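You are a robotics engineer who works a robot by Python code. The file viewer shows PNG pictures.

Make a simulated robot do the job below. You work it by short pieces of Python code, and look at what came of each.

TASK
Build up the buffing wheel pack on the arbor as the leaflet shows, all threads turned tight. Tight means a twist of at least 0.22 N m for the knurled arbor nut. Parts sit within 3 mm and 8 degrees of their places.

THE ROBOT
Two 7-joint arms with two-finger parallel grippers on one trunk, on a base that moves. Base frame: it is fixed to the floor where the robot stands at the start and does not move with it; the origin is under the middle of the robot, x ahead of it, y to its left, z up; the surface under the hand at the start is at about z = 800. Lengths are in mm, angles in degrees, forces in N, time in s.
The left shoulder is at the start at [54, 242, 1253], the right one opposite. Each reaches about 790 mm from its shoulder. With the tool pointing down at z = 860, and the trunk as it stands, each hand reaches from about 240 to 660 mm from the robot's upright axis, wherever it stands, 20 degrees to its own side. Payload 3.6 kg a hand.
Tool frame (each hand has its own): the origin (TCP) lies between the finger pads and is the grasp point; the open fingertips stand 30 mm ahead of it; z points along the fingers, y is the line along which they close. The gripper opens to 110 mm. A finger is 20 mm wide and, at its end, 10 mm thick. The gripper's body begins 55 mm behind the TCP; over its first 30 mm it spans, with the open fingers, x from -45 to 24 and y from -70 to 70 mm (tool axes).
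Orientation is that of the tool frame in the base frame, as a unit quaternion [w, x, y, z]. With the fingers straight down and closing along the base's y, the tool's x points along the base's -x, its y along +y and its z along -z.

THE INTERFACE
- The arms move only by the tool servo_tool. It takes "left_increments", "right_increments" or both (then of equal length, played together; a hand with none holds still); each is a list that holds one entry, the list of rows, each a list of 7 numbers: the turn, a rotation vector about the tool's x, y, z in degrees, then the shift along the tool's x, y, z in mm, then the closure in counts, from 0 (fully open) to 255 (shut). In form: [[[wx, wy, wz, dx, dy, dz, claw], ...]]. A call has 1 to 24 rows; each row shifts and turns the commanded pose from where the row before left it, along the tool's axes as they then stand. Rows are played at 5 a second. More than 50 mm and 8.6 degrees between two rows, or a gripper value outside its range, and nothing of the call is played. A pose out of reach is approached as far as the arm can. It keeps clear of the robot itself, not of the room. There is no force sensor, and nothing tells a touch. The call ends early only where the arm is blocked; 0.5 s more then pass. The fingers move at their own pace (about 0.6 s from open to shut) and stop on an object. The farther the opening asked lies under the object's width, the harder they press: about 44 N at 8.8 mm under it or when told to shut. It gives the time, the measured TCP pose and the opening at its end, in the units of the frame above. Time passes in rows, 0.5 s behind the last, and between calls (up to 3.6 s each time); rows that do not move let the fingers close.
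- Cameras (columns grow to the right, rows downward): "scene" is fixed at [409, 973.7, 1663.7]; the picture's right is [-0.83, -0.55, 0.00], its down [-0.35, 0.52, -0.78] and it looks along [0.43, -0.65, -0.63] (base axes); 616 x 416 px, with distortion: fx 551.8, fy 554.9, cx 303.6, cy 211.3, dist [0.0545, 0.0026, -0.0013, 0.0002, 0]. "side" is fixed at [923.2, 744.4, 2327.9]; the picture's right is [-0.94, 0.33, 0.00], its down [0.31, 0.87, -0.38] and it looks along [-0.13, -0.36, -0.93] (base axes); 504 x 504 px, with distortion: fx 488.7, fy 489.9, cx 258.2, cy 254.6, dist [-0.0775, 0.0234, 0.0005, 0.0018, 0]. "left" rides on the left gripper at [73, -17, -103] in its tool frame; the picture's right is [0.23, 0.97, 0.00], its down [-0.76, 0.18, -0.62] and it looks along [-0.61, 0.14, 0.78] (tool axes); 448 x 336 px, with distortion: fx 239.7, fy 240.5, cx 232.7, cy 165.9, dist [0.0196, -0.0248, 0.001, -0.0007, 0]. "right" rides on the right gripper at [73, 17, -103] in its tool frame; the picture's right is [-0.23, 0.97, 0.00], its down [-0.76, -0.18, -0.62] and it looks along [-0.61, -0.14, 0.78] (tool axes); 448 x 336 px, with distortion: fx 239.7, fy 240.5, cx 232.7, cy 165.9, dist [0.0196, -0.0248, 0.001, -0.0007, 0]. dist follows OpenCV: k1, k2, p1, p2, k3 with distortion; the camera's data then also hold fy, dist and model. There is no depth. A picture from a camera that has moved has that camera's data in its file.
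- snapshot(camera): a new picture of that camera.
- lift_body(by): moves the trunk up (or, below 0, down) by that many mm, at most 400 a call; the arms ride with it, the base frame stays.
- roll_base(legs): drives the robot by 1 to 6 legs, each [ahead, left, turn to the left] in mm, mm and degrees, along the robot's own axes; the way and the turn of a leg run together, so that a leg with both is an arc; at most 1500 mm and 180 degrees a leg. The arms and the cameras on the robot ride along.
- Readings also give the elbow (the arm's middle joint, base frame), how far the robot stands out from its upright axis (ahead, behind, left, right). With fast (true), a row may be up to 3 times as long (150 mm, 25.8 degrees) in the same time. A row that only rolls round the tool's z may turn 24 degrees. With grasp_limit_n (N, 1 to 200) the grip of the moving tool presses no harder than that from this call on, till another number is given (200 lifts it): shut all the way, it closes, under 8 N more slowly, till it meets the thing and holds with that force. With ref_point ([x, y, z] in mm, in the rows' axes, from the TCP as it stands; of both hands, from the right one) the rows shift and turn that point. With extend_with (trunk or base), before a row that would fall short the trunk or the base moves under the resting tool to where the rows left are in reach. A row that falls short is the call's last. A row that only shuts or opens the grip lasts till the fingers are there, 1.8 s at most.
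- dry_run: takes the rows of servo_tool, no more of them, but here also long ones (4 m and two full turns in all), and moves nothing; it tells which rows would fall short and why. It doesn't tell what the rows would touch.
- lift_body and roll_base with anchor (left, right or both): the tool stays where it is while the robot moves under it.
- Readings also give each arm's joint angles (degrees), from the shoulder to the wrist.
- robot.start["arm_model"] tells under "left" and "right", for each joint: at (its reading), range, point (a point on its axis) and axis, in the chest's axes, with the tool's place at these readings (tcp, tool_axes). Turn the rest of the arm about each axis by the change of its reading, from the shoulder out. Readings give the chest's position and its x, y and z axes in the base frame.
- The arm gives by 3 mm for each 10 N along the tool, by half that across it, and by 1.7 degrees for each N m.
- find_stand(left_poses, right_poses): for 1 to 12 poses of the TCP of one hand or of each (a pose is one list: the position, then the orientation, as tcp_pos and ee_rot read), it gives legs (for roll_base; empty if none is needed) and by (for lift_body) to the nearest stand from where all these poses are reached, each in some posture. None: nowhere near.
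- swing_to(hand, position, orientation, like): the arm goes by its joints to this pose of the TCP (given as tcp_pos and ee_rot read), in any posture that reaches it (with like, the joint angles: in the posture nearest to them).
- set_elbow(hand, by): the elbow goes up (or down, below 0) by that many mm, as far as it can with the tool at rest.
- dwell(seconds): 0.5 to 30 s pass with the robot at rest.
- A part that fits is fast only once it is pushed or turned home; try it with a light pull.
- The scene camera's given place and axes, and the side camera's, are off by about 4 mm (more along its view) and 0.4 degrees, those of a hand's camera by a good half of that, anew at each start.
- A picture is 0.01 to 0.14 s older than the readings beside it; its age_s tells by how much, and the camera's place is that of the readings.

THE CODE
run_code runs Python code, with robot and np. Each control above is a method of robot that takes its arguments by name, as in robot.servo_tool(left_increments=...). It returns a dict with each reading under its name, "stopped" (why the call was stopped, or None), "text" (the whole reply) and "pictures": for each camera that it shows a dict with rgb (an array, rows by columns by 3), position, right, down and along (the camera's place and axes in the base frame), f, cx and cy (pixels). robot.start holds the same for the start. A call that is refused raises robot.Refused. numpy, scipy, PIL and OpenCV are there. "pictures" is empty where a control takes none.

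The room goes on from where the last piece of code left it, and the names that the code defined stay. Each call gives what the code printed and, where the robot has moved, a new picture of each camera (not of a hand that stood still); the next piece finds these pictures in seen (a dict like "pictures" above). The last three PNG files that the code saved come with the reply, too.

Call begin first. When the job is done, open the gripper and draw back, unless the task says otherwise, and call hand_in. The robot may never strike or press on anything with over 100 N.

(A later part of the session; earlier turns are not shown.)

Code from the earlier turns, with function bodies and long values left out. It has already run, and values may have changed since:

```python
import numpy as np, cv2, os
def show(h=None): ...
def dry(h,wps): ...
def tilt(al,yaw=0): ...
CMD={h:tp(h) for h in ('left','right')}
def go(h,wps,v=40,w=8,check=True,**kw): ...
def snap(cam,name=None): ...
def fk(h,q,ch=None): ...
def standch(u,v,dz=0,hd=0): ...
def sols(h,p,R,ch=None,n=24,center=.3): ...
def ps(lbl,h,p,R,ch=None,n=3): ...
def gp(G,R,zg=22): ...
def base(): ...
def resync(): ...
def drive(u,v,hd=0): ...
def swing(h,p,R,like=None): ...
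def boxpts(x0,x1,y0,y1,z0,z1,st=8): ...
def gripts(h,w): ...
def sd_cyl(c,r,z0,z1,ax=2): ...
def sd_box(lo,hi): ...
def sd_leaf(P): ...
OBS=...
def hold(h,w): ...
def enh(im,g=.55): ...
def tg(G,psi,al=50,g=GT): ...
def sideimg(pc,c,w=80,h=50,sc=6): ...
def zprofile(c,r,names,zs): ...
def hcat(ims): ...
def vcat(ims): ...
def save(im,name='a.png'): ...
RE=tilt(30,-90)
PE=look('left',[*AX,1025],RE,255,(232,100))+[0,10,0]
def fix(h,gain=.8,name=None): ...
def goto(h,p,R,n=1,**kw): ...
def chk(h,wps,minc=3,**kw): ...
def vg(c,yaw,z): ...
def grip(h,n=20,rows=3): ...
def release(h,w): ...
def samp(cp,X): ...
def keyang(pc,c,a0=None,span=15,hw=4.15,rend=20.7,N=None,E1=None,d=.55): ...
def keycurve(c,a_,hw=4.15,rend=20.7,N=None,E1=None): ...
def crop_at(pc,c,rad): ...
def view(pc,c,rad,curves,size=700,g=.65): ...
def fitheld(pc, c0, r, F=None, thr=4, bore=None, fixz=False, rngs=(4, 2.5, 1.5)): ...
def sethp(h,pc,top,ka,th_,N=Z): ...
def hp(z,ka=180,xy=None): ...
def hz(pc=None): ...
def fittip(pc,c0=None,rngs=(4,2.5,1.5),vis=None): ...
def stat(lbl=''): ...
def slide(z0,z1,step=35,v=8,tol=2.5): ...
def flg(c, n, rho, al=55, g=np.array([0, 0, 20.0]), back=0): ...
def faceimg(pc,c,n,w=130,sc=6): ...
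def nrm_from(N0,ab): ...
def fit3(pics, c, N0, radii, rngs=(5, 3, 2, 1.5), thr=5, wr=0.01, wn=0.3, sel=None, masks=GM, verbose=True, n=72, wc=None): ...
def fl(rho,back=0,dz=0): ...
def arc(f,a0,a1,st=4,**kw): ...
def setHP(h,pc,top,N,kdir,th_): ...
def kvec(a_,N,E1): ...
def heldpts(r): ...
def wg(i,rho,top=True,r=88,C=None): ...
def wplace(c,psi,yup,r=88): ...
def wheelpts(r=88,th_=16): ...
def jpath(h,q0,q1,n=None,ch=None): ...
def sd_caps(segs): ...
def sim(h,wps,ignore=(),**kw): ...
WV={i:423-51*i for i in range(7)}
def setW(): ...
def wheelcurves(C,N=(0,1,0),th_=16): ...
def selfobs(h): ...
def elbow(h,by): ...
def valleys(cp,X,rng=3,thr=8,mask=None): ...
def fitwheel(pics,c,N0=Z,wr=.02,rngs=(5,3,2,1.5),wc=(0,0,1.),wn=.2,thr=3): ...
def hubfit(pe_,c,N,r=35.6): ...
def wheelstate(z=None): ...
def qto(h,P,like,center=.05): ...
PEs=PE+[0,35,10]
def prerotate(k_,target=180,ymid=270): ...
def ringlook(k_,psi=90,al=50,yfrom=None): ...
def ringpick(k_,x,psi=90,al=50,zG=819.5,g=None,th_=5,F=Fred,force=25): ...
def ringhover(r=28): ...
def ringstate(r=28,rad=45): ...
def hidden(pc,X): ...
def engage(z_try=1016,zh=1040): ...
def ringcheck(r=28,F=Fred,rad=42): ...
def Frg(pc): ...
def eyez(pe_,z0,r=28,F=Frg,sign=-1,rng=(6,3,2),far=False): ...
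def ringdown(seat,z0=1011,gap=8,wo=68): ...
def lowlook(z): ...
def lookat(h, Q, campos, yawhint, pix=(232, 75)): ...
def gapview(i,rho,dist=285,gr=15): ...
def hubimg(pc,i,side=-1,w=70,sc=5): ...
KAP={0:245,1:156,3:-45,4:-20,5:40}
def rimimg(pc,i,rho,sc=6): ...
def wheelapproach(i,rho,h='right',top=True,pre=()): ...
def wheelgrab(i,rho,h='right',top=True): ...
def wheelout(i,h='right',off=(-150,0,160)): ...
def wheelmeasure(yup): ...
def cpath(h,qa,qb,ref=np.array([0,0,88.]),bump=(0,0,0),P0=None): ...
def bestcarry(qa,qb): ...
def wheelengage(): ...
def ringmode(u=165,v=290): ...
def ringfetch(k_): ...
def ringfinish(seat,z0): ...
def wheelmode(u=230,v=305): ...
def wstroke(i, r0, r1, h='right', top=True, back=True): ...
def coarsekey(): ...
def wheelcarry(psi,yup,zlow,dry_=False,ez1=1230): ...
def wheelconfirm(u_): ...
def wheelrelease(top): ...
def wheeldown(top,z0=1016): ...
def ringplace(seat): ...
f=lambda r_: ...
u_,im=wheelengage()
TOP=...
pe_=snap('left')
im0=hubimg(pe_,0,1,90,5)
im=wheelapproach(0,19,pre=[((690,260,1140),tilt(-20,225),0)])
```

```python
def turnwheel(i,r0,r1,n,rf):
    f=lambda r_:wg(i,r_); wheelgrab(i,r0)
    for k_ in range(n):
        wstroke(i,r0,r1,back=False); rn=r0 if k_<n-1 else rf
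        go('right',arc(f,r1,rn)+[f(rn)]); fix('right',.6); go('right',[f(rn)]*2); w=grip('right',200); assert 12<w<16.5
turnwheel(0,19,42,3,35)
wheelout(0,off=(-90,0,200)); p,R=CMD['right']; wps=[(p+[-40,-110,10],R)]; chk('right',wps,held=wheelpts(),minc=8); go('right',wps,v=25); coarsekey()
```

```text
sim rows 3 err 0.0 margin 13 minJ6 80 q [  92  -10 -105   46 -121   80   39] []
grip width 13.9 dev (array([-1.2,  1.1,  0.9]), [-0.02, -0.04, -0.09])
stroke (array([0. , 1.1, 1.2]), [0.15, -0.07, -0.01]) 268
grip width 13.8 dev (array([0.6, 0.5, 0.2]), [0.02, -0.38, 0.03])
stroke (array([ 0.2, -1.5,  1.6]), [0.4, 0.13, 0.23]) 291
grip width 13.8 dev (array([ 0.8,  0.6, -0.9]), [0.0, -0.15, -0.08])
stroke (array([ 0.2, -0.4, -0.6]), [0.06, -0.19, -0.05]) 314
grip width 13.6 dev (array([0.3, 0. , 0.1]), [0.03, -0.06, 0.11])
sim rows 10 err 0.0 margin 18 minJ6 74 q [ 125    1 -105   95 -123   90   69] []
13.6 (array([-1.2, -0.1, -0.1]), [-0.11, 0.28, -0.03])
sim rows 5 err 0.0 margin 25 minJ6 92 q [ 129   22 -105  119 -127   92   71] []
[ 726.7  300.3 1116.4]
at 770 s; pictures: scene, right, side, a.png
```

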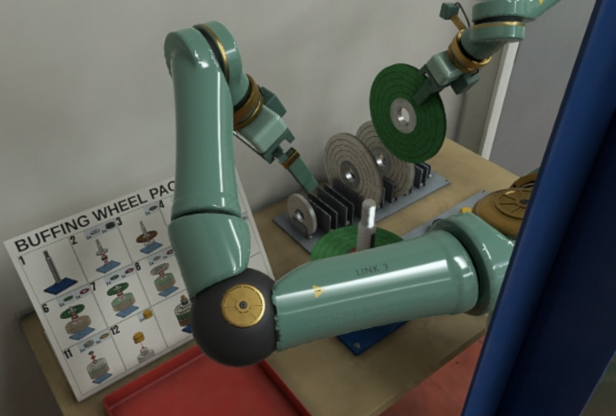

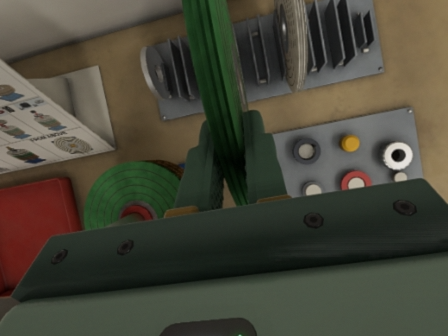

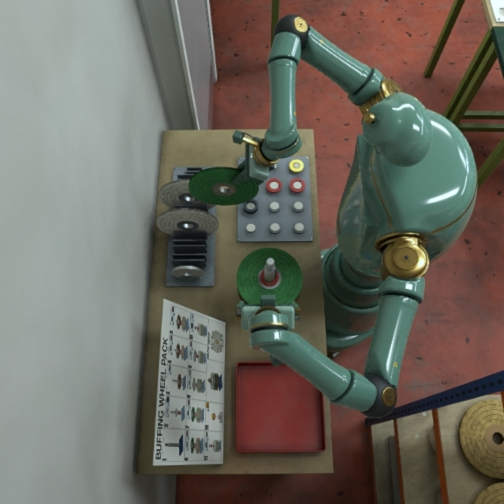

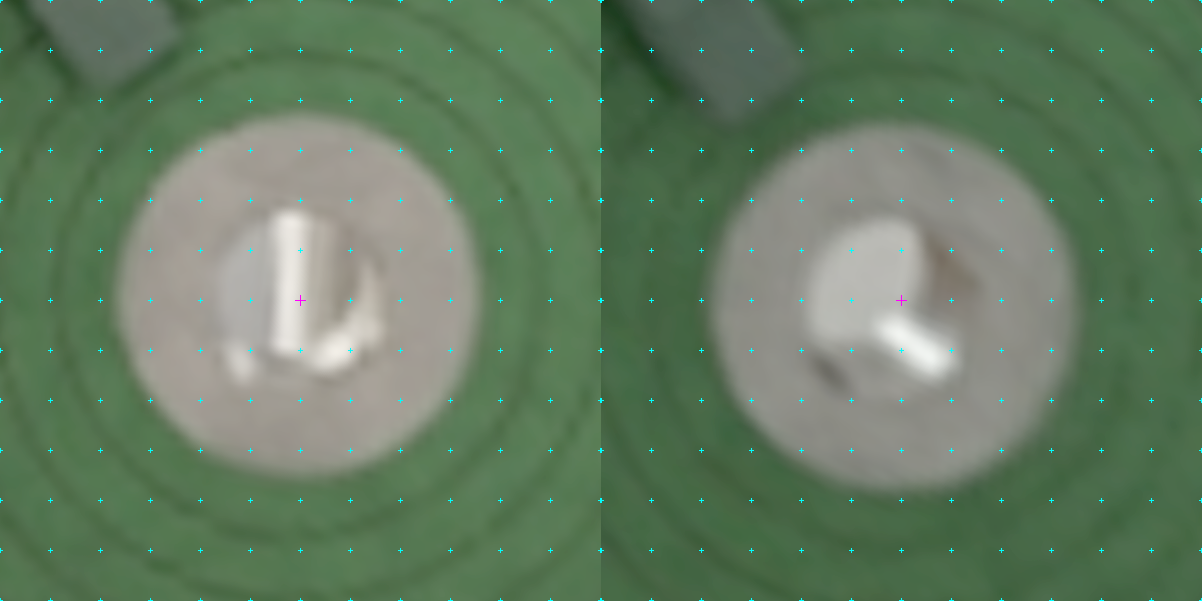

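```python
drive(222,303); wheelcarry(100,-1,972); save(wheelmeasure(-1))
```

```text
base [218.3 305.9   0. ] None
bump (-30, -60, 30)
sim rows 22 err 0.0 margin 28 minJ6 49 q [ 65  41 -72 103 -38  49 -10] []
sim rows 12 err 0.0 margin 31 minJ6 31 q [  70   16 -108   80    9   44  -60] ['fing-stack:6.0@11']
sim rows 8 err 0.0 margin 41 minJ6 49 q [ 65  41 -73 103 -37  49 -10] []
elbow None [92.4, 41.1, -109.2, 103.1, 5.0, 47.6, -43.8] [ 523.8 -120.9 1233.2] (array([-0.1, -2.7, -0.9]), [-0.18, 0.04, 0.14])
sim rows 7 err 0.0 margin 40 minJ6 29 q [  82   22 -101   97    9   30  -42] ['held-thread:15.9@6']
right T [ 611.2  424.9 1098.8] x [0.986, 0.169, 0.006] z [-0.169, 0.986, 0.0] w 13.6 J [82.8, 22.2, -102.7, 97.8, 12.8, 29.8, -45.3] elb [ 559.1  -26.3 1180.8]
base [218.3 305.9] -19.3 chest [ 251.6  306.7 1255.5] t 783.2 stopped None
sim rows 8 err 0.0 margin 23 minJ6 129 q [ 103   50  -77  121 -123  130  116] []
c [597.5, 511.99, 1107.1] tilt deg [-0.24, -0.11] r [35.38, 47.76, 60.7, 73.6, 86.6] [90, 90, 82, 61, 50] med 0.11
vs model [ 0.7 -0.1  0.8]
[-0.2  0.1  0.6] (179.19999999999993, 83.5367080013486, (178.59999999999994, 179.99999999999994))
at 786 s; pictures: scene, right, left, side, a.png
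```

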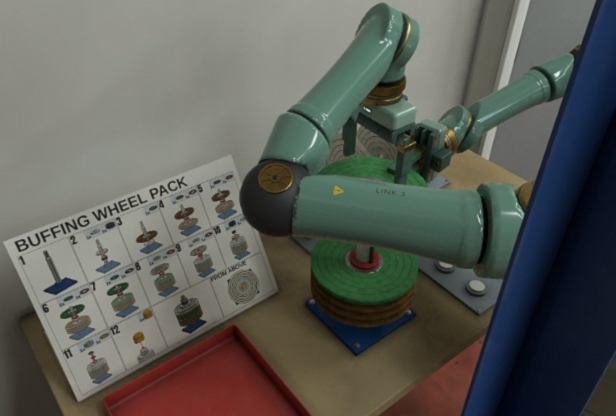

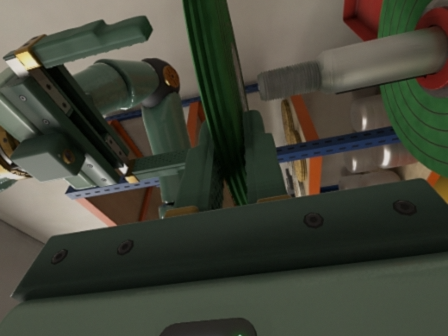

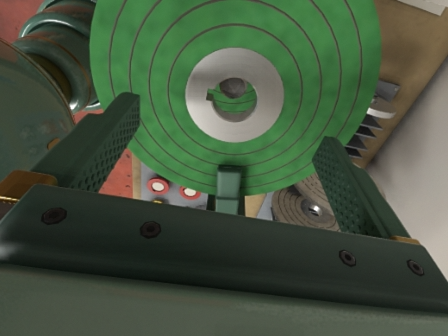

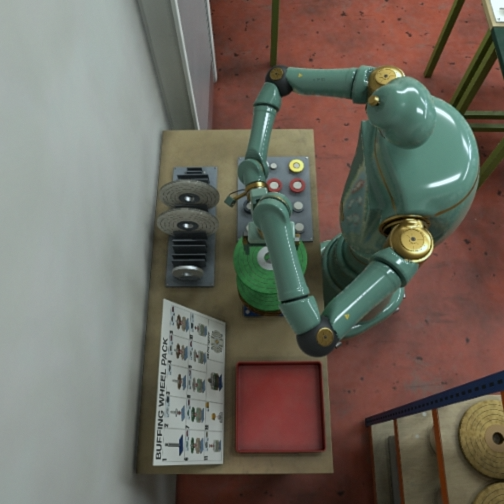

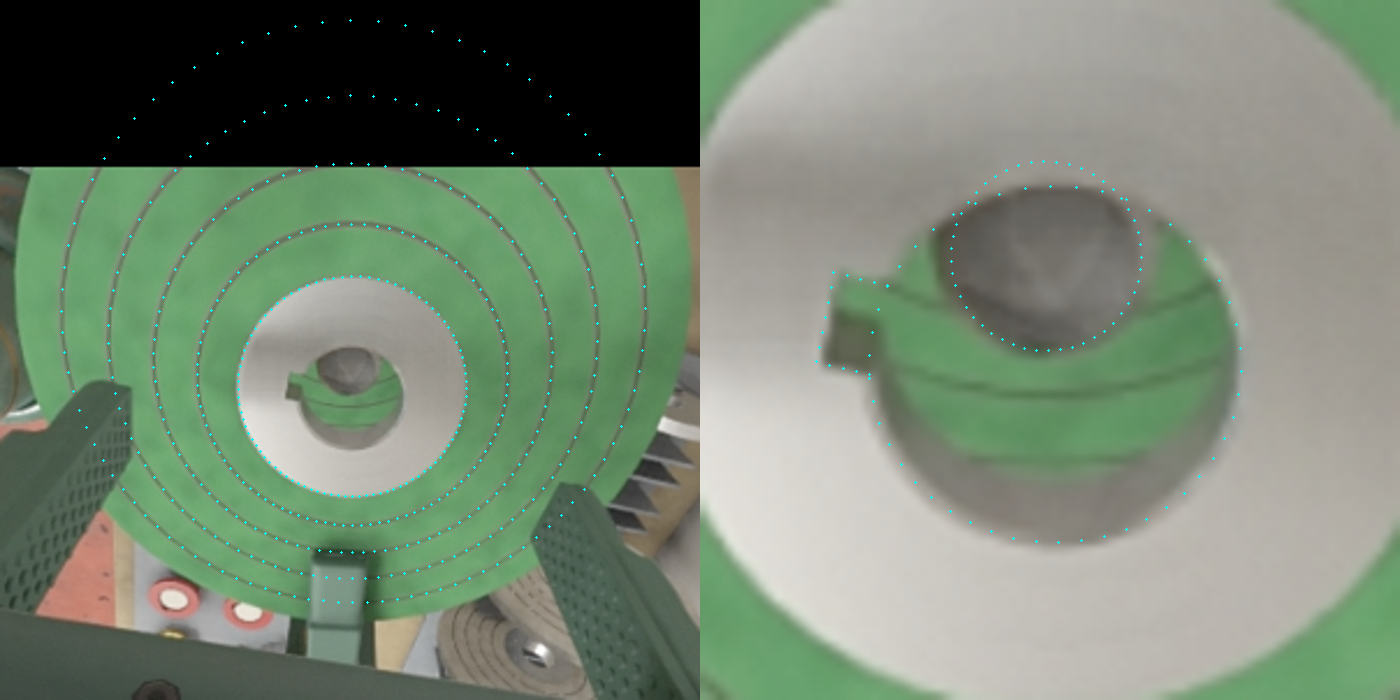

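```python
import inspect
u_,im=wheelengage(); save(im); print(u_)
```

```text
1040 cmd [ 596.4  511.9 1040. ] meas-cmd [-0.3  0.2  0.9] rot [-0.03, -0.25, 0.22] w 13.6
1023 cmd [ 596.4  511.9 1023. ] meas-cmd [ 0.5  0.4 -0.5] rot [-0.05, -0.27, 0.24] w 13.6
1016 cmd [ 596.4  511.9 1016. ] meas-cmd [-0.2 -0.3  1. ] rot [0.05, 0.05, 0.15] w 13.6
c [596.02, 511.8, 1031.95] tilt deg [-0.19, -0.3] r [35.38, 47.75, 60.7, 73.6, 86.6] [90, 90, 73, 64, 61] med 0.09
lag 1.5 underside 1017.6
1017.5524523679164
at 792 s; pictures: scene, right, side, a.png
```

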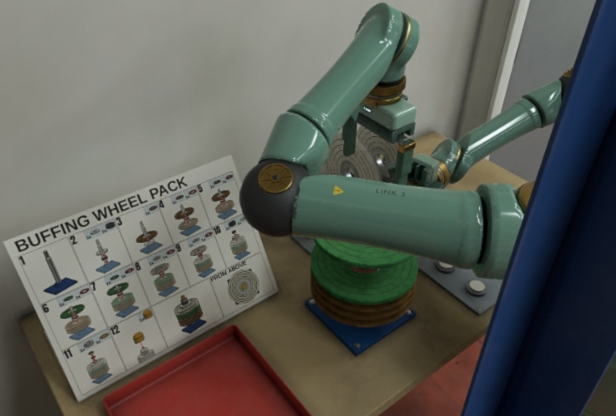

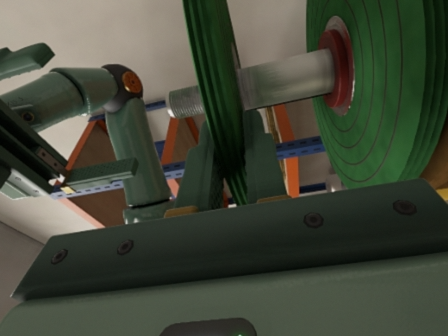

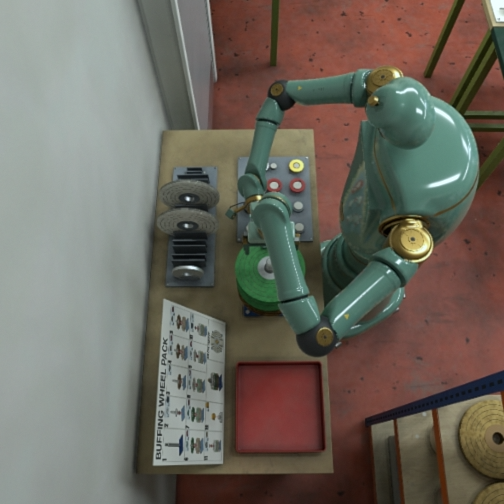

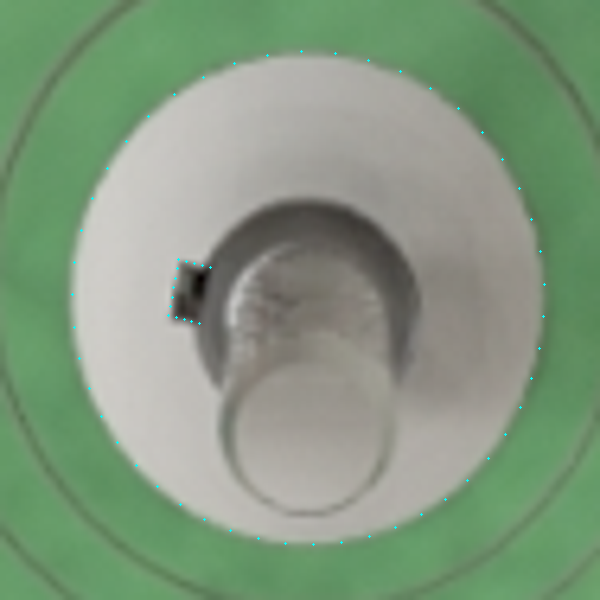

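```python
if wheelconfirm(u_):
    c=wheeldown(TOP,1013.5); TOP+=20; print(c,TOP)
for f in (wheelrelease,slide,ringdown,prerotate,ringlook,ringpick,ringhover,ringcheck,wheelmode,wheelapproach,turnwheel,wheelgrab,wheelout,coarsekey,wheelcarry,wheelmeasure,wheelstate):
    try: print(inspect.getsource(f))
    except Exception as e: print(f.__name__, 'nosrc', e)
```

```text
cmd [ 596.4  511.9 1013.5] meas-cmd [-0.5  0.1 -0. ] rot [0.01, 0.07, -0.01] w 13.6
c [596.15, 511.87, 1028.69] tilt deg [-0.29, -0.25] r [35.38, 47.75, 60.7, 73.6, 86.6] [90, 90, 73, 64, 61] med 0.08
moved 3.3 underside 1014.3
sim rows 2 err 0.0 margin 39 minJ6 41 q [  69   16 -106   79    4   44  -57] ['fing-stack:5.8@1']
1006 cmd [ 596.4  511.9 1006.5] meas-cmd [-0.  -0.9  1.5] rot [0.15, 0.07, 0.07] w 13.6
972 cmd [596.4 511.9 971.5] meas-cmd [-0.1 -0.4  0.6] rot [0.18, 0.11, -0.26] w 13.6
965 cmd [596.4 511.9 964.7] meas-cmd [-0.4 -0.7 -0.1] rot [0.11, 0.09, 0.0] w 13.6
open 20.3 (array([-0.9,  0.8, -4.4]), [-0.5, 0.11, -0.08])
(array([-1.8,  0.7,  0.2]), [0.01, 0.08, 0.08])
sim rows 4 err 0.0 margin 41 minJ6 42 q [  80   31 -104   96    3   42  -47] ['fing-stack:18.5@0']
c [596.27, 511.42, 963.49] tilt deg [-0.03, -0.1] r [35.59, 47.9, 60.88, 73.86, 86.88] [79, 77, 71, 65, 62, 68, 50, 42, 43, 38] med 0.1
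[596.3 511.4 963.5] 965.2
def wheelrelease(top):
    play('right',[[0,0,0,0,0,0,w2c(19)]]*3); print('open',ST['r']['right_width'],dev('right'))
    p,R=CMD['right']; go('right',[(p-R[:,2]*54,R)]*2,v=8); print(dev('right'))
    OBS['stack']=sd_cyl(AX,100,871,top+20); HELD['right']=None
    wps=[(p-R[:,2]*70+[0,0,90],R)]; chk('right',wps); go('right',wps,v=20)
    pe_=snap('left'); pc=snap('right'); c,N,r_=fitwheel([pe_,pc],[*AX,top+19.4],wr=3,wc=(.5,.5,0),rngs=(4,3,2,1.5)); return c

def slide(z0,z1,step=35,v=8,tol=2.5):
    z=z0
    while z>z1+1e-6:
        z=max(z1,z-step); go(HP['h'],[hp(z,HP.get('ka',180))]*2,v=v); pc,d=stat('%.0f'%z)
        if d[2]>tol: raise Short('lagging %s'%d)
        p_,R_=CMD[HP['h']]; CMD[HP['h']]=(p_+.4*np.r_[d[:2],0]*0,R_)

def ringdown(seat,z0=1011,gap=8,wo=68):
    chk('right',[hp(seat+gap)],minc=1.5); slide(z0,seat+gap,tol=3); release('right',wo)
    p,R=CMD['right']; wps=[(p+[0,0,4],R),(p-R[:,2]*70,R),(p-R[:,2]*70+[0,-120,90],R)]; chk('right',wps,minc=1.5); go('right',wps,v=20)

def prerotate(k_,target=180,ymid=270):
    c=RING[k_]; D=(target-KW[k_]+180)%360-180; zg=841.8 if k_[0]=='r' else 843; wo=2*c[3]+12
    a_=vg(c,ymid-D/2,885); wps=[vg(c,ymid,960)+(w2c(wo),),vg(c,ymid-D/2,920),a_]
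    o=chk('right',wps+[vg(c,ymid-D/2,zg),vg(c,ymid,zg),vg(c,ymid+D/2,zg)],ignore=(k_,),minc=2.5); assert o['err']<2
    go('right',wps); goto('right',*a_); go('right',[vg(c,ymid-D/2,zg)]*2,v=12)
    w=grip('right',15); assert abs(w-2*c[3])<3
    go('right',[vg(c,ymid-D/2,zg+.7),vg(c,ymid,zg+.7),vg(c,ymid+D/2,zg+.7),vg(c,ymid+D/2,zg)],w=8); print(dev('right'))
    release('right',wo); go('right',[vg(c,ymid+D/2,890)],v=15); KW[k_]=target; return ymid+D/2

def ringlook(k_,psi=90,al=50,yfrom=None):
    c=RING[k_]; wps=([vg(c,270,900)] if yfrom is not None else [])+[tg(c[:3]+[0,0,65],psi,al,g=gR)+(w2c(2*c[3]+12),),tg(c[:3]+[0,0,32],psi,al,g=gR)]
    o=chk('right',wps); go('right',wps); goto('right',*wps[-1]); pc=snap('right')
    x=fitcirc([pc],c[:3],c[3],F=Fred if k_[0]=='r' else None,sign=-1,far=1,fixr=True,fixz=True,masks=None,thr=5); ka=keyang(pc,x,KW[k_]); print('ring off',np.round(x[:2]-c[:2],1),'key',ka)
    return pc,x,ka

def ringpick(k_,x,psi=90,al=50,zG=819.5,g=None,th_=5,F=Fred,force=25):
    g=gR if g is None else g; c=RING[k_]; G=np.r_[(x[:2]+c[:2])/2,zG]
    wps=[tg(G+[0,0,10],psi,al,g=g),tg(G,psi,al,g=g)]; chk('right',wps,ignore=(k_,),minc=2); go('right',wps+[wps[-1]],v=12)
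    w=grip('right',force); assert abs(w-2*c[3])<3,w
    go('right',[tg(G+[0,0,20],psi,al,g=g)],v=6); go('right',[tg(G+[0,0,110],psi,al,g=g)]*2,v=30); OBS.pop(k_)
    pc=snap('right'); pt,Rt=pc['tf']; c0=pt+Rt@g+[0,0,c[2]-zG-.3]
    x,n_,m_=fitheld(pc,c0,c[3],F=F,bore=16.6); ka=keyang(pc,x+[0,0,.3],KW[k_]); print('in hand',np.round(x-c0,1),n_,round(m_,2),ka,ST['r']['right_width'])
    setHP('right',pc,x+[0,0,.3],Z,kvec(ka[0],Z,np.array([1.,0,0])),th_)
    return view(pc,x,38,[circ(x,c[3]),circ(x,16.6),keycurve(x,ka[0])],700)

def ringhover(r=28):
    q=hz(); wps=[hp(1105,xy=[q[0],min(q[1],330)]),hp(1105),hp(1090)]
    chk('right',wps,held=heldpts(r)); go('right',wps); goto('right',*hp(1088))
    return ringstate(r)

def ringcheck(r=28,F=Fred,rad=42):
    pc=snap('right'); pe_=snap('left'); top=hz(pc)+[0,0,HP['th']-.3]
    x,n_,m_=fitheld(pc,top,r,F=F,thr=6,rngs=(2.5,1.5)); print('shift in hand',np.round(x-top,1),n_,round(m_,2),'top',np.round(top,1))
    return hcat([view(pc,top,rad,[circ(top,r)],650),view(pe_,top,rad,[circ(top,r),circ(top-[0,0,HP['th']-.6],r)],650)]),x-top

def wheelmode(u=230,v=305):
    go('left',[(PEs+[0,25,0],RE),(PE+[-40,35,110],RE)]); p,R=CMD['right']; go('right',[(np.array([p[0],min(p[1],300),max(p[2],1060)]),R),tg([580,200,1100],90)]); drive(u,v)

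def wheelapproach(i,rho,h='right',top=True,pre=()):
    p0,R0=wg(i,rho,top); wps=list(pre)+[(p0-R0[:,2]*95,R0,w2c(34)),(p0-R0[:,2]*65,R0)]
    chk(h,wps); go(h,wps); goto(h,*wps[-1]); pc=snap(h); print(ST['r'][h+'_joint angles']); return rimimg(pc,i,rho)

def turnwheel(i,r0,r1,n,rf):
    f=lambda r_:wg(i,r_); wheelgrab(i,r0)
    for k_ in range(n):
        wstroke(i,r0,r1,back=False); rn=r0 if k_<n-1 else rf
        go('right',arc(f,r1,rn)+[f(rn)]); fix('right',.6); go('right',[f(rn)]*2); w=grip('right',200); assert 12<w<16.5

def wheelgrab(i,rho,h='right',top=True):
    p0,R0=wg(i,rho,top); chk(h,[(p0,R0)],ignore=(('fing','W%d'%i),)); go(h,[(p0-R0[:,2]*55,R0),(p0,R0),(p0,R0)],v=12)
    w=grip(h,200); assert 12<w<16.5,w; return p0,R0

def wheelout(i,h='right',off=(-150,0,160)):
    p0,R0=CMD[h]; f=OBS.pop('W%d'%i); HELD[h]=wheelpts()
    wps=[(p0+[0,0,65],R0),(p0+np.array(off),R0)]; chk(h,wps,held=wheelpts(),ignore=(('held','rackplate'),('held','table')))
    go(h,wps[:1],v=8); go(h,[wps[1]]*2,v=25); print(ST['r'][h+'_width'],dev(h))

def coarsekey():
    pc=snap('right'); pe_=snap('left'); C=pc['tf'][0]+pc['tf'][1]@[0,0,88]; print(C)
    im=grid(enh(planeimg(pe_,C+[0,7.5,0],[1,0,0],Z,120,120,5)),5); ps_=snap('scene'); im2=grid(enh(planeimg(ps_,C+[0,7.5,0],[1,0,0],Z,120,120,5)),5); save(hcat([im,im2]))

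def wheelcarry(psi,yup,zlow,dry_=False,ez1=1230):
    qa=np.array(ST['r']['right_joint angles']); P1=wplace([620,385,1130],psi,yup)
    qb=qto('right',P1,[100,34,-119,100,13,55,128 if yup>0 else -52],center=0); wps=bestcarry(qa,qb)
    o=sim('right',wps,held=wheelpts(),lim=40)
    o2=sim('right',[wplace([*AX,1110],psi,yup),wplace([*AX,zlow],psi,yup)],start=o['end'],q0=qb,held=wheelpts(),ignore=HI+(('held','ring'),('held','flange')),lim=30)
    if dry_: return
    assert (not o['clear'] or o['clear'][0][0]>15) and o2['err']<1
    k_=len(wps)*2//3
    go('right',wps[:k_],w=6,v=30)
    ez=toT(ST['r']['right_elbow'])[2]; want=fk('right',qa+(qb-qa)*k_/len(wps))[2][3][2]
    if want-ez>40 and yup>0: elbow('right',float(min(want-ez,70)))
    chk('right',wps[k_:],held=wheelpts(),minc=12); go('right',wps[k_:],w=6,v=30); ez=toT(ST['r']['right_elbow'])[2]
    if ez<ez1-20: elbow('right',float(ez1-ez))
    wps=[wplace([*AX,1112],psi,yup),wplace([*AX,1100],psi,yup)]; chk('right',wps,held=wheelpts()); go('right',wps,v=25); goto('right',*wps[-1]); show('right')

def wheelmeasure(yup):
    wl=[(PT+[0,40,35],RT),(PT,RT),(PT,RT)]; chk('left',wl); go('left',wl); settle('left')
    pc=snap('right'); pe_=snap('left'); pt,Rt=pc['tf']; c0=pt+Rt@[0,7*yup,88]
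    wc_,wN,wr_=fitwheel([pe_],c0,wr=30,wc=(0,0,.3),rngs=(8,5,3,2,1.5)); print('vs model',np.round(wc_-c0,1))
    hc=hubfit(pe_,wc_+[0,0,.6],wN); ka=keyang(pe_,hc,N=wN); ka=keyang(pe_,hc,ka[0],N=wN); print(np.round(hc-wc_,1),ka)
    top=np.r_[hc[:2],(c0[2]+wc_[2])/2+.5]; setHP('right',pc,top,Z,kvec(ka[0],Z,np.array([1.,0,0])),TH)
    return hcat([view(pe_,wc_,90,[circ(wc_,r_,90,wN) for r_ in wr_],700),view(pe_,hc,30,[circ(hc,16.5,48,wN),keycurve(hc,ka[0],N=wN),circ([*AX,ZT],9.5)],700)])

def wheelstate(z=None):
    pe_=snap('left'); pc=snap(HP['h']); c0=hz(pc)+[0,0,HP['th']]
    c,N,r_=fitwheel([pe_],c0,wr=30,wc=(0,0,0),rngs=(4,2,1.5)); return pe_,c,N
at 801 s; pictures: scene, right, side
```

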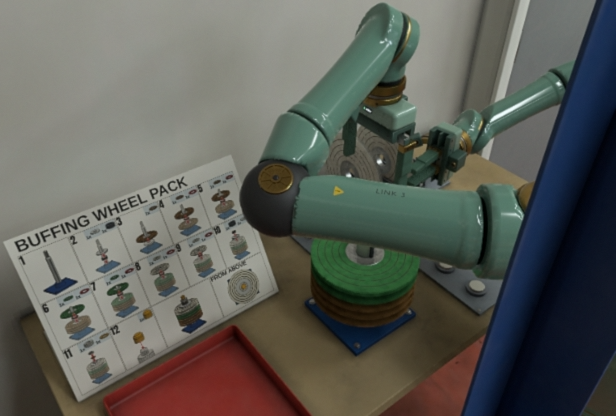

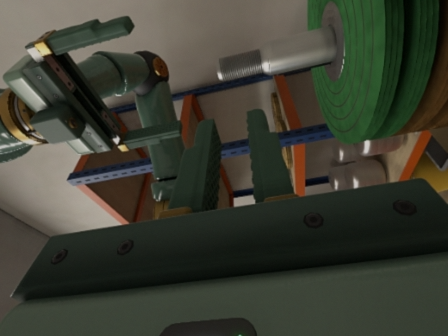

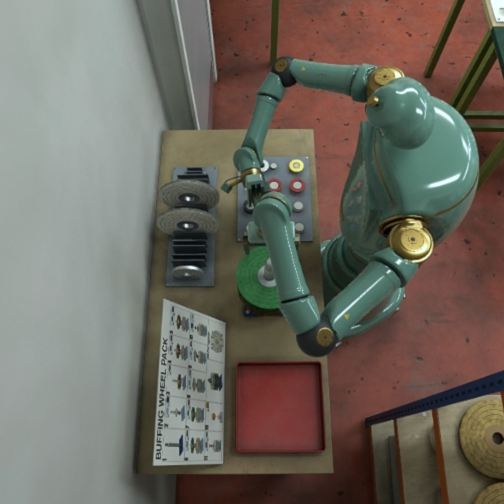

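```python
ringmode(150,290); ringfetch('r6')
```

```text
sim rows 3 err 0.0 margin 40 minJ6 44 q [  86   40 -107  102    2   47  -46] []
sim rows 14 err 0.0 margin 20 minJ6 38 q [ 107   57 -113  124  -67   38  -56] []
[118.4, 53.2, -127.8, 124.1, -51.2, 30.6, -66.1]
base [149.3 293.2  -0.2] None
sim rows 4 err 0.0 margin 40 minJ6 112 q [  76   71  -58   96 -104  112   80] []
sim rows 23 err 0.0 margin 0 minJ6 29 q [  80   39 -118  115 -140   74    5] ['fing-plate:3.8@14', 'fing-table:7.8@14', 'fing-r5:10.0@16']
grip width 55.0 dev (array([ 0. ,  0.2, -0.2]), [0.15, 0.07, 0.25])
(array([ 0.2,  0.1, -0.1]), [0.01, 0.16, -0.14])
open 68.1
sim rows 13 err 0.0 margin 20 minJ6 35 q [ 59  64 -97 109 -68  35 -93] ['fing-r6:24.3@12']
[490.18, 119.42, 821.9, 27.89] 1 35 0.13
ring off [ 0.3 -0.6] key (179.59999999999994, 43.8372492788649, (178.59999999999997, 180.19999999999993))
sim rows 2 err 0.0 margin 40 minJ6 33 q [  56   60  -99  102  -61   33 -101] ['fing-plate:3.0@1', 'fing-table:7.0@1', 'fing-r5:10.9@0', 'body-w:18.3@1']
grip width 54.6 dev (array([0.7, 1.7, 0. ]), [0.02, 0.14, 0.15])
in hand [-0.2 -0.6 -1. ] 78 0.1 (180.19999999999993, 28.422337721334245, (179.39999999999995, 180.99999999999994)) 54.6
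sim rows 26 err 0.0 margin 12 minJ6 40 q [ 91   1 -89  80 -94  48 -29] ['held-thread:10.1@25', 'fing-thread:16.5@25']
model top [ 597.7  511.9 1093.3]
c [598.28, 511.61, 1093.92] N [0.037, 0.017, 0.999] r [28.0] [32, 26] med 0.09
tilt [2.1 1. ] underside 1089.3
at 835 s; pictures: scene, right, left, side, a.png
```

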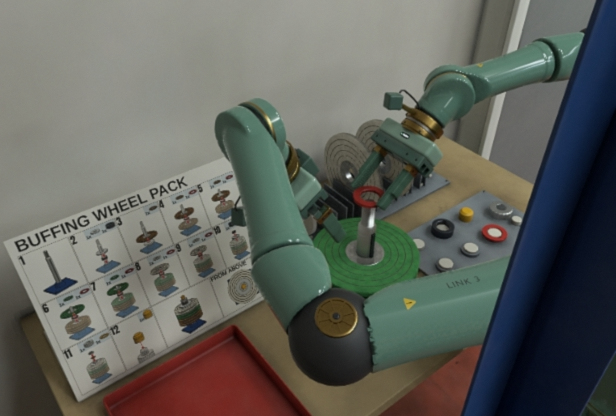

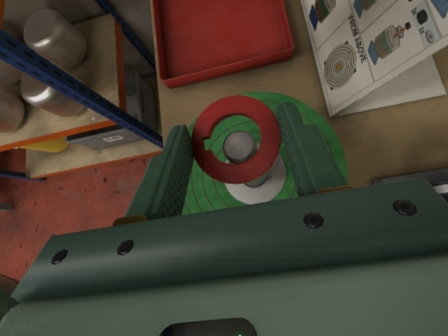

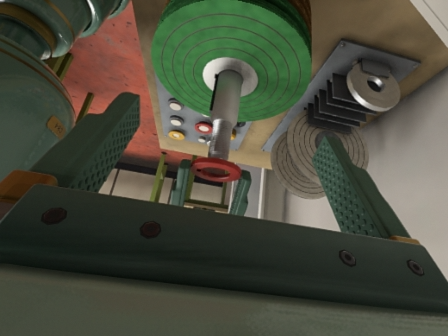

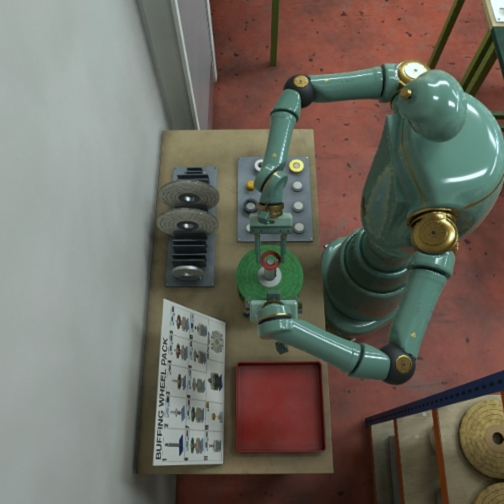

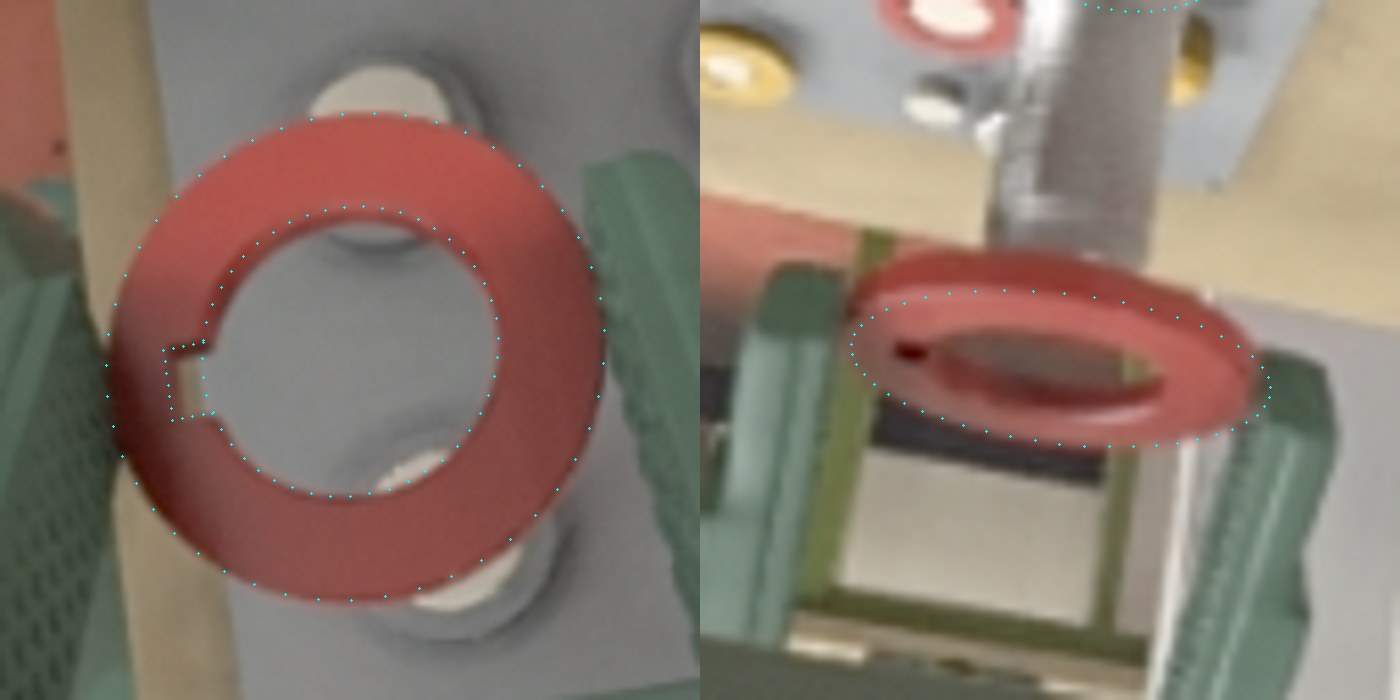

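```python
print(TOP); ringplace(TOP)
```

```text
965.2
1040 cmd [ 596.4  511.9 1040. ] meas-cmd [ 0.1 -0.6 -0.6] rot [0.05, 0.14, 0.29] w 54.6
1023 cmd [ 596.4  511.9 1023. ] meas-cmd [ 0.3 -0.5  0.3] rot [0.06, 0.23, 0.48] w 54.6
1016 cmd [ 596.4  511.9 1016. ] meas-cmd [-0.1 -0.2  0. ] rot [-0.03, 0.31, 0.42] w 54.6
shift in hand [-0.1  0.2 -0.2] 25 0.14 top [ 595.2  511.7 1014.4]
NOT FOLLOWING [np.float64(1017.6), np.float64(1015.5), np.float64(1012.2), np.float64(1011.1)]
at 842 s; pictures: scene, right, side, a.png
```

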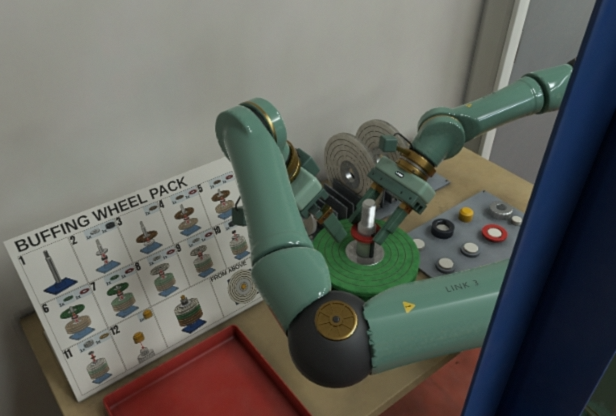

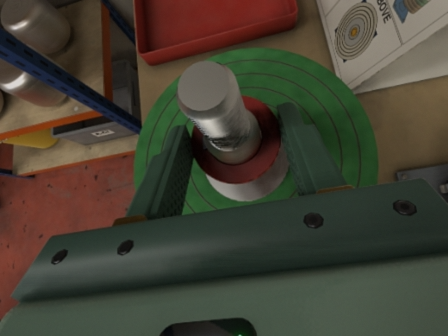

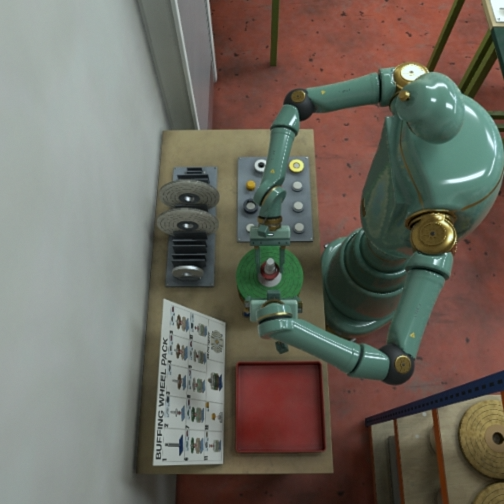

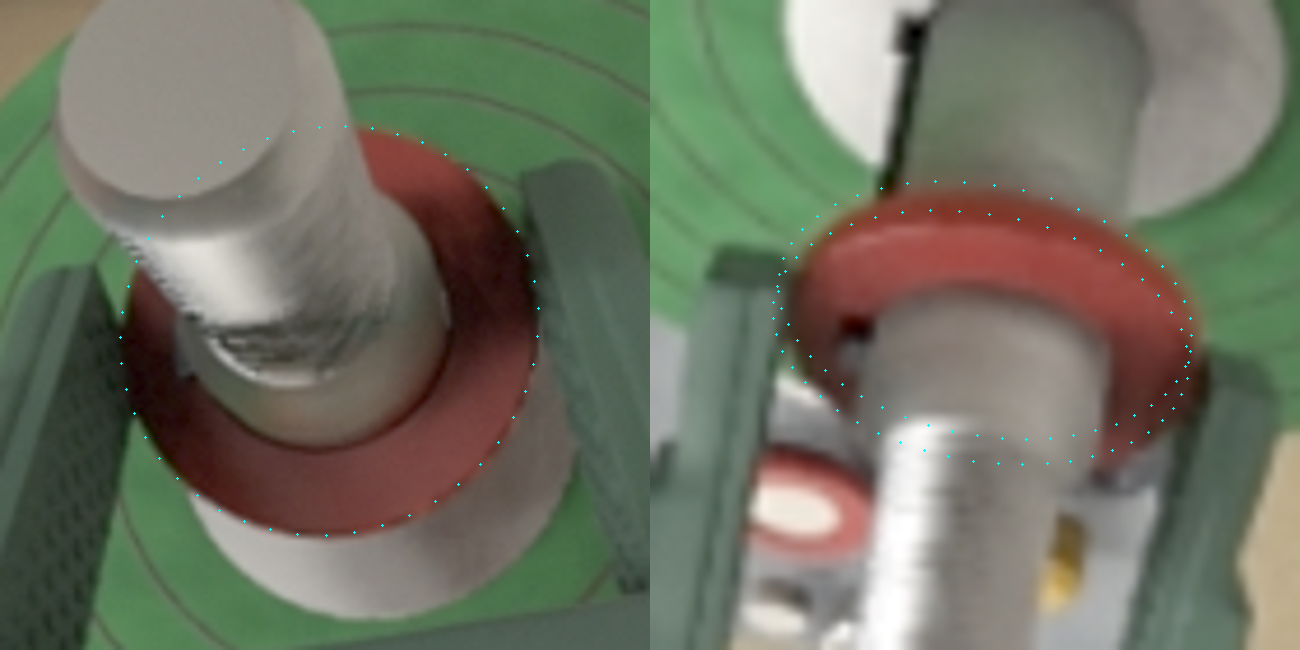

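```python
zs=[]
for z in (1006,1003.5):
    go('right',[hp(z)]*2,v=1); zs.append(eyez(snap('left'),z+2)[0]); stat()
print(zs)
if zs[-1]<1007.5: save(ringfinish(TOP,1003.5))
```

```text
cmd [ 596.4  511.9 1006. ] meas-cmd [0.8 0.3 0.7] rot [0.03, 0.11, 0.31] w 54.6
 cmd [ 596.4  511.9 1003.5] meas-cmd [ 0.4 -0.7  1.2] rot [0.0, 0.19, 0.36] w 54.6
[np.float64(1008.5), np.float64(1007.0)]
gap 7.5
sim rows 2 err 0.0 margin 22 minJ6 36 q [ 83  -1 -99  74 -90  36 -35] ['fing-stack:2.5@1', 'fing-key:7.6@0', 'fing-shaft:11.1@0', 'fing-thread:15.6@0', 'fing-ring:17.5@1']
973 cmd [596.4 511.9 972.7] meas-cmd [-0.2 -0.2 -0.5] rot [0.07, 0.03, 0.33] w 54.6
open 68.1
sim rows 10 err 0.0 margin 22 minJ6 36 q [ 96  31 -90 104 -83  50 -39] ['fing-stack:6.5@0', 'fing-key:14.3@0', 'fing-shaft:17.8@0', 'fing-thread:22.3@0', 'fing-ring:22.4@0']
sim rows 3 err 0.0 margin 49 minJ6 109 q [  72   73  -58   94 -102  109   75] []
ring underside (np.float64(965.8), 29)
c [596.9, 511.88, 963.95] tilt deg [0.18, -0.03] r [35.7, 47.79, 60.74, 73.68, 86.61] [75, 75, 80, 81, 76] med 0.1
at 850 s; pictures: scene, right, left, side, a.png
```

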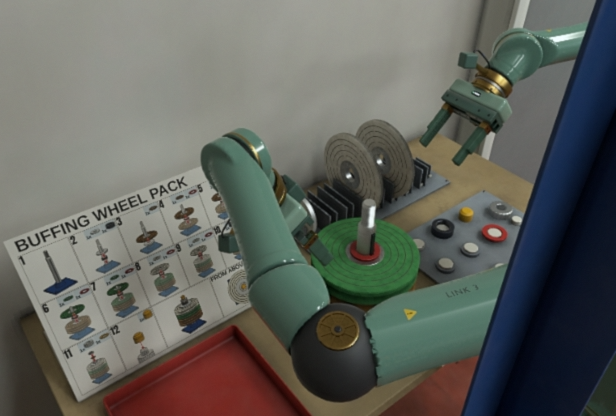

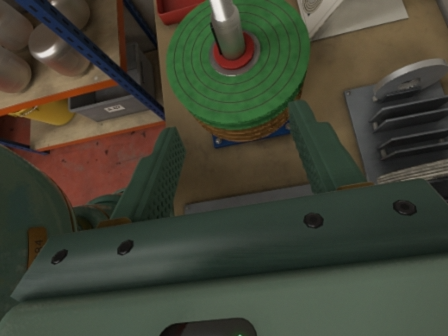

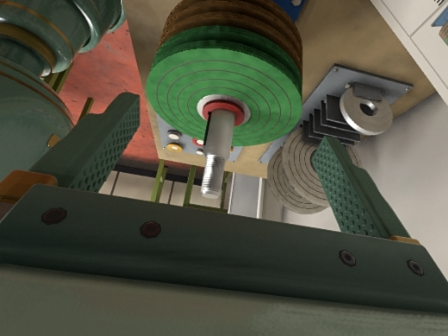

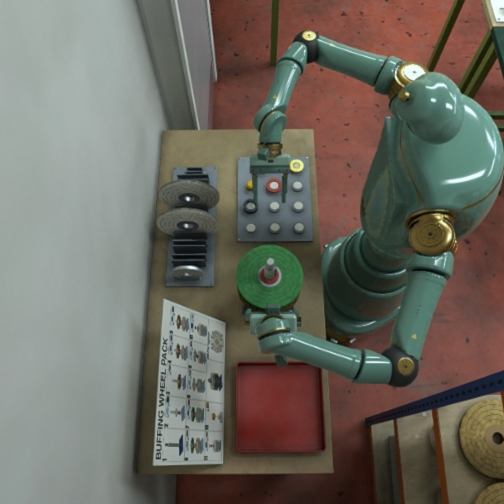

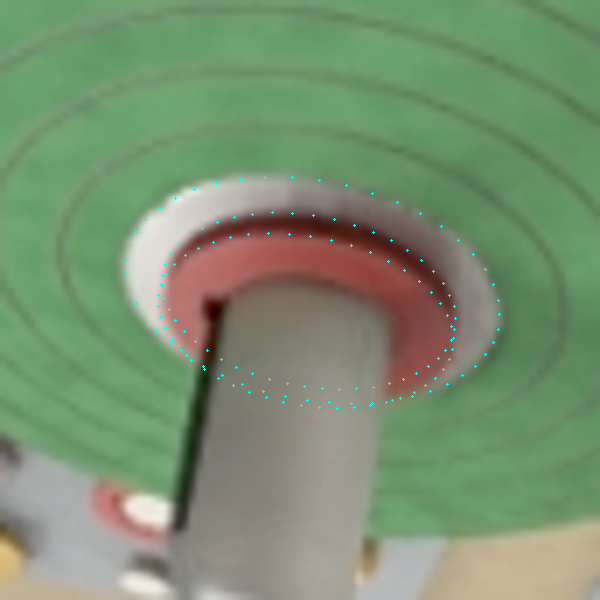

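```python
print(WV); wheelmode(); save(wheelapproach(4,35,pre=[((680,170,1130),tilt(-20,225),0)]))
```

```text
{0: 411.7, 1: 361.9, 2: 312, 3: 262.9, 4: 212, 5: 161.6, 6: 115.7}
base [228.  301.4   0.2] None
sim rows 15 err 0.0 margin 15 minJ6 56 q [ 102   26 -110  105 -149   81   68] ['fing-W4:24.5@14']
[102.5, 26.0, -109.7, 105.5, -148.5, 81.6, 67.5]
at 860 s; pictures: scene, right, left, side, a.png
```

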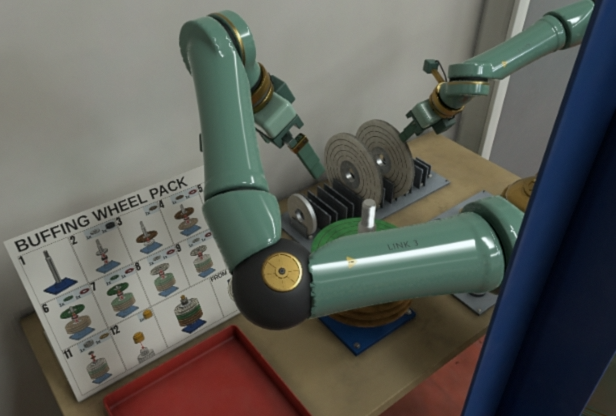

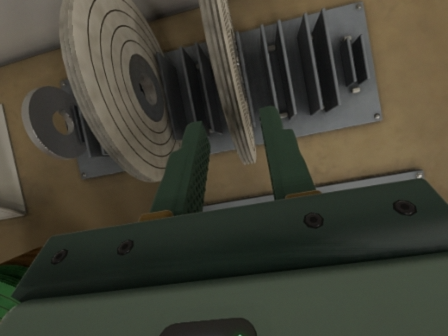

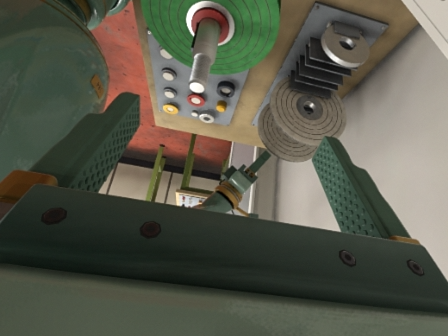

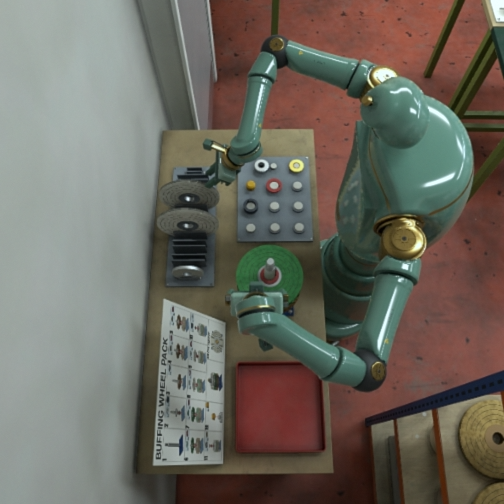

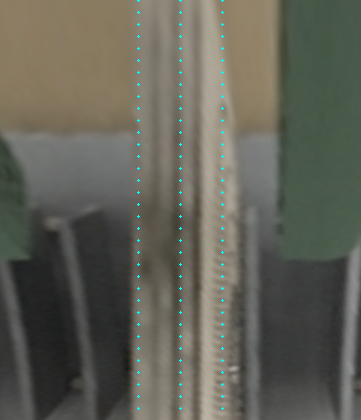

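```python
print(KAP); o=sim('right',[wg(4,35),wg(4,24),wg(4,13)],ignore=(('fing','W4'),)); 
turnwheel(4,35,13,1,35); wheelout(4,off=(-150,0,180)); coarsekey()
```

```text
{0: 314, 1: 134, 3: -45, 4: -22, 5: 97, 2: 187}
sim rows 7 err 0.0 margin 15 minJ6 72 q [  97   13 -108   65 -114   79   31] []
sim rows 3 err 0.0 margin 15 minJ6 72 q [  96   22 -112   93 -149   72   68] []
grip width 13.7 dev (array([-0.4, -0.8, -1.7]), [0.12, 0.21, 0.04])
stroke (array([ 0.3, -0.3, -0.3]), [-0.09, -0.3, 0.16]) -44
grip width 13.9 dev (array([-1.7, -0.5, -0.6]), [0.0, 0.08, 0.12])
sim rows 11 err 0.0 margin 15 minJ6 73 q [ 125   29 -107  129 -134   93   74] []
13.9 (array([-1.6,  0.1, -2.1]), [-0.03, -0.18, -0.03])
[ 706.9  213.4 1086.3]
at 874 s; pictures: scene, right, side, a.png
```

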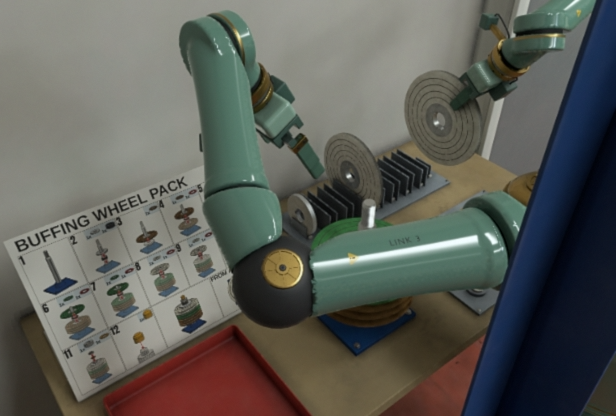

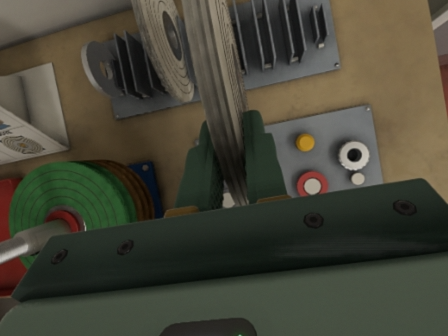

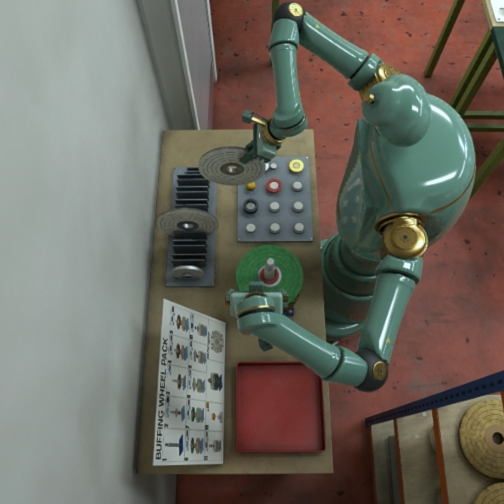

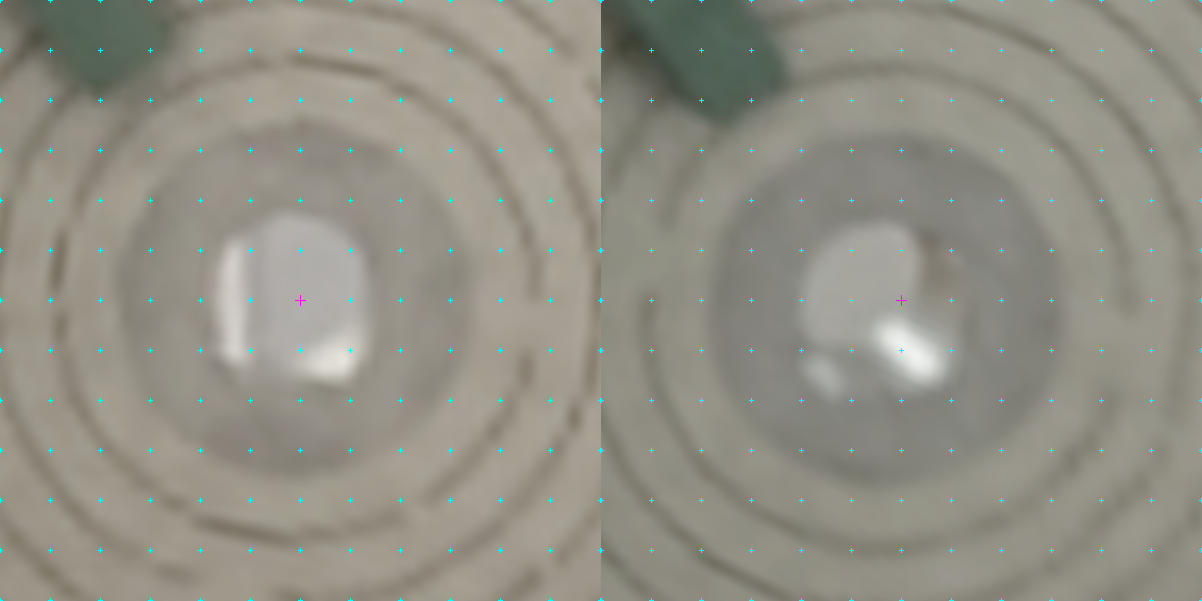

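```python
wheelcarry(103,-1,TOP+27); save(wheelmeasure(-1))
```

```text
bump (0, 0, 40)
sim rows 23 err 0.0 margin 20 minJ6 54 q [ 62  39 -69 102 -42  54 -10] []
sim rows 11 err 0.0 margin 30 minJ6 35 q [  73   15 -109   80    8   45  -58] ['fing-stack:6.1@10']
sim rows 8 err 0.0 margin 38 minJ6 54 q [ 61  39 -68 102 -44  54  -8] []
elbow None [91.3, 39.6, -108.8, 102.3, 2.4, 49.5, -43.2] [ 539.5 -117.9 1232. ] (array([-1.4,  0.4, -0.8]), [-0.16, -0.05, -0.02])
sim rows 7 err 0.0 margin 40 minJ6 33 q [  81   21 -102   95    5   34  -41] ['held-thread:15.9@6']
right T [ 615.7  426.3 1100.2] x [0.975, 0.223, -0.001] z [-0.223, 0.975, -0.003] w 13.9 J [82.3, 21.0, -102.7, 96.1, 7.4, 33.2, -42.1] elb [ 573.7  -23.7 1182.7]
base [227.8 301.4] -19.1 chest [ 262.3  303.2 1258.3] t 884.7 stopped None
sim rows 9 err 0.0 margin 21 minJ6 131 q [ 102   51  -76  123 -123  131  117] []
c [595.65, 511.26, 1107.94] tilt deg [0.03, 0.25] r [35.6, 47.75, 60.7, 73.6, 86.6] [87, 90, 86, 62, 52] med 0.07
vs model [-0.2 -0.2  1. ]
[-0.1  0.3  0.6] (-178.80000000000007, 125.47847225499581, (-179.20000000000005, -178.60000000000005))
at 887 s; pictures: scene, right, left, side, a.png
```

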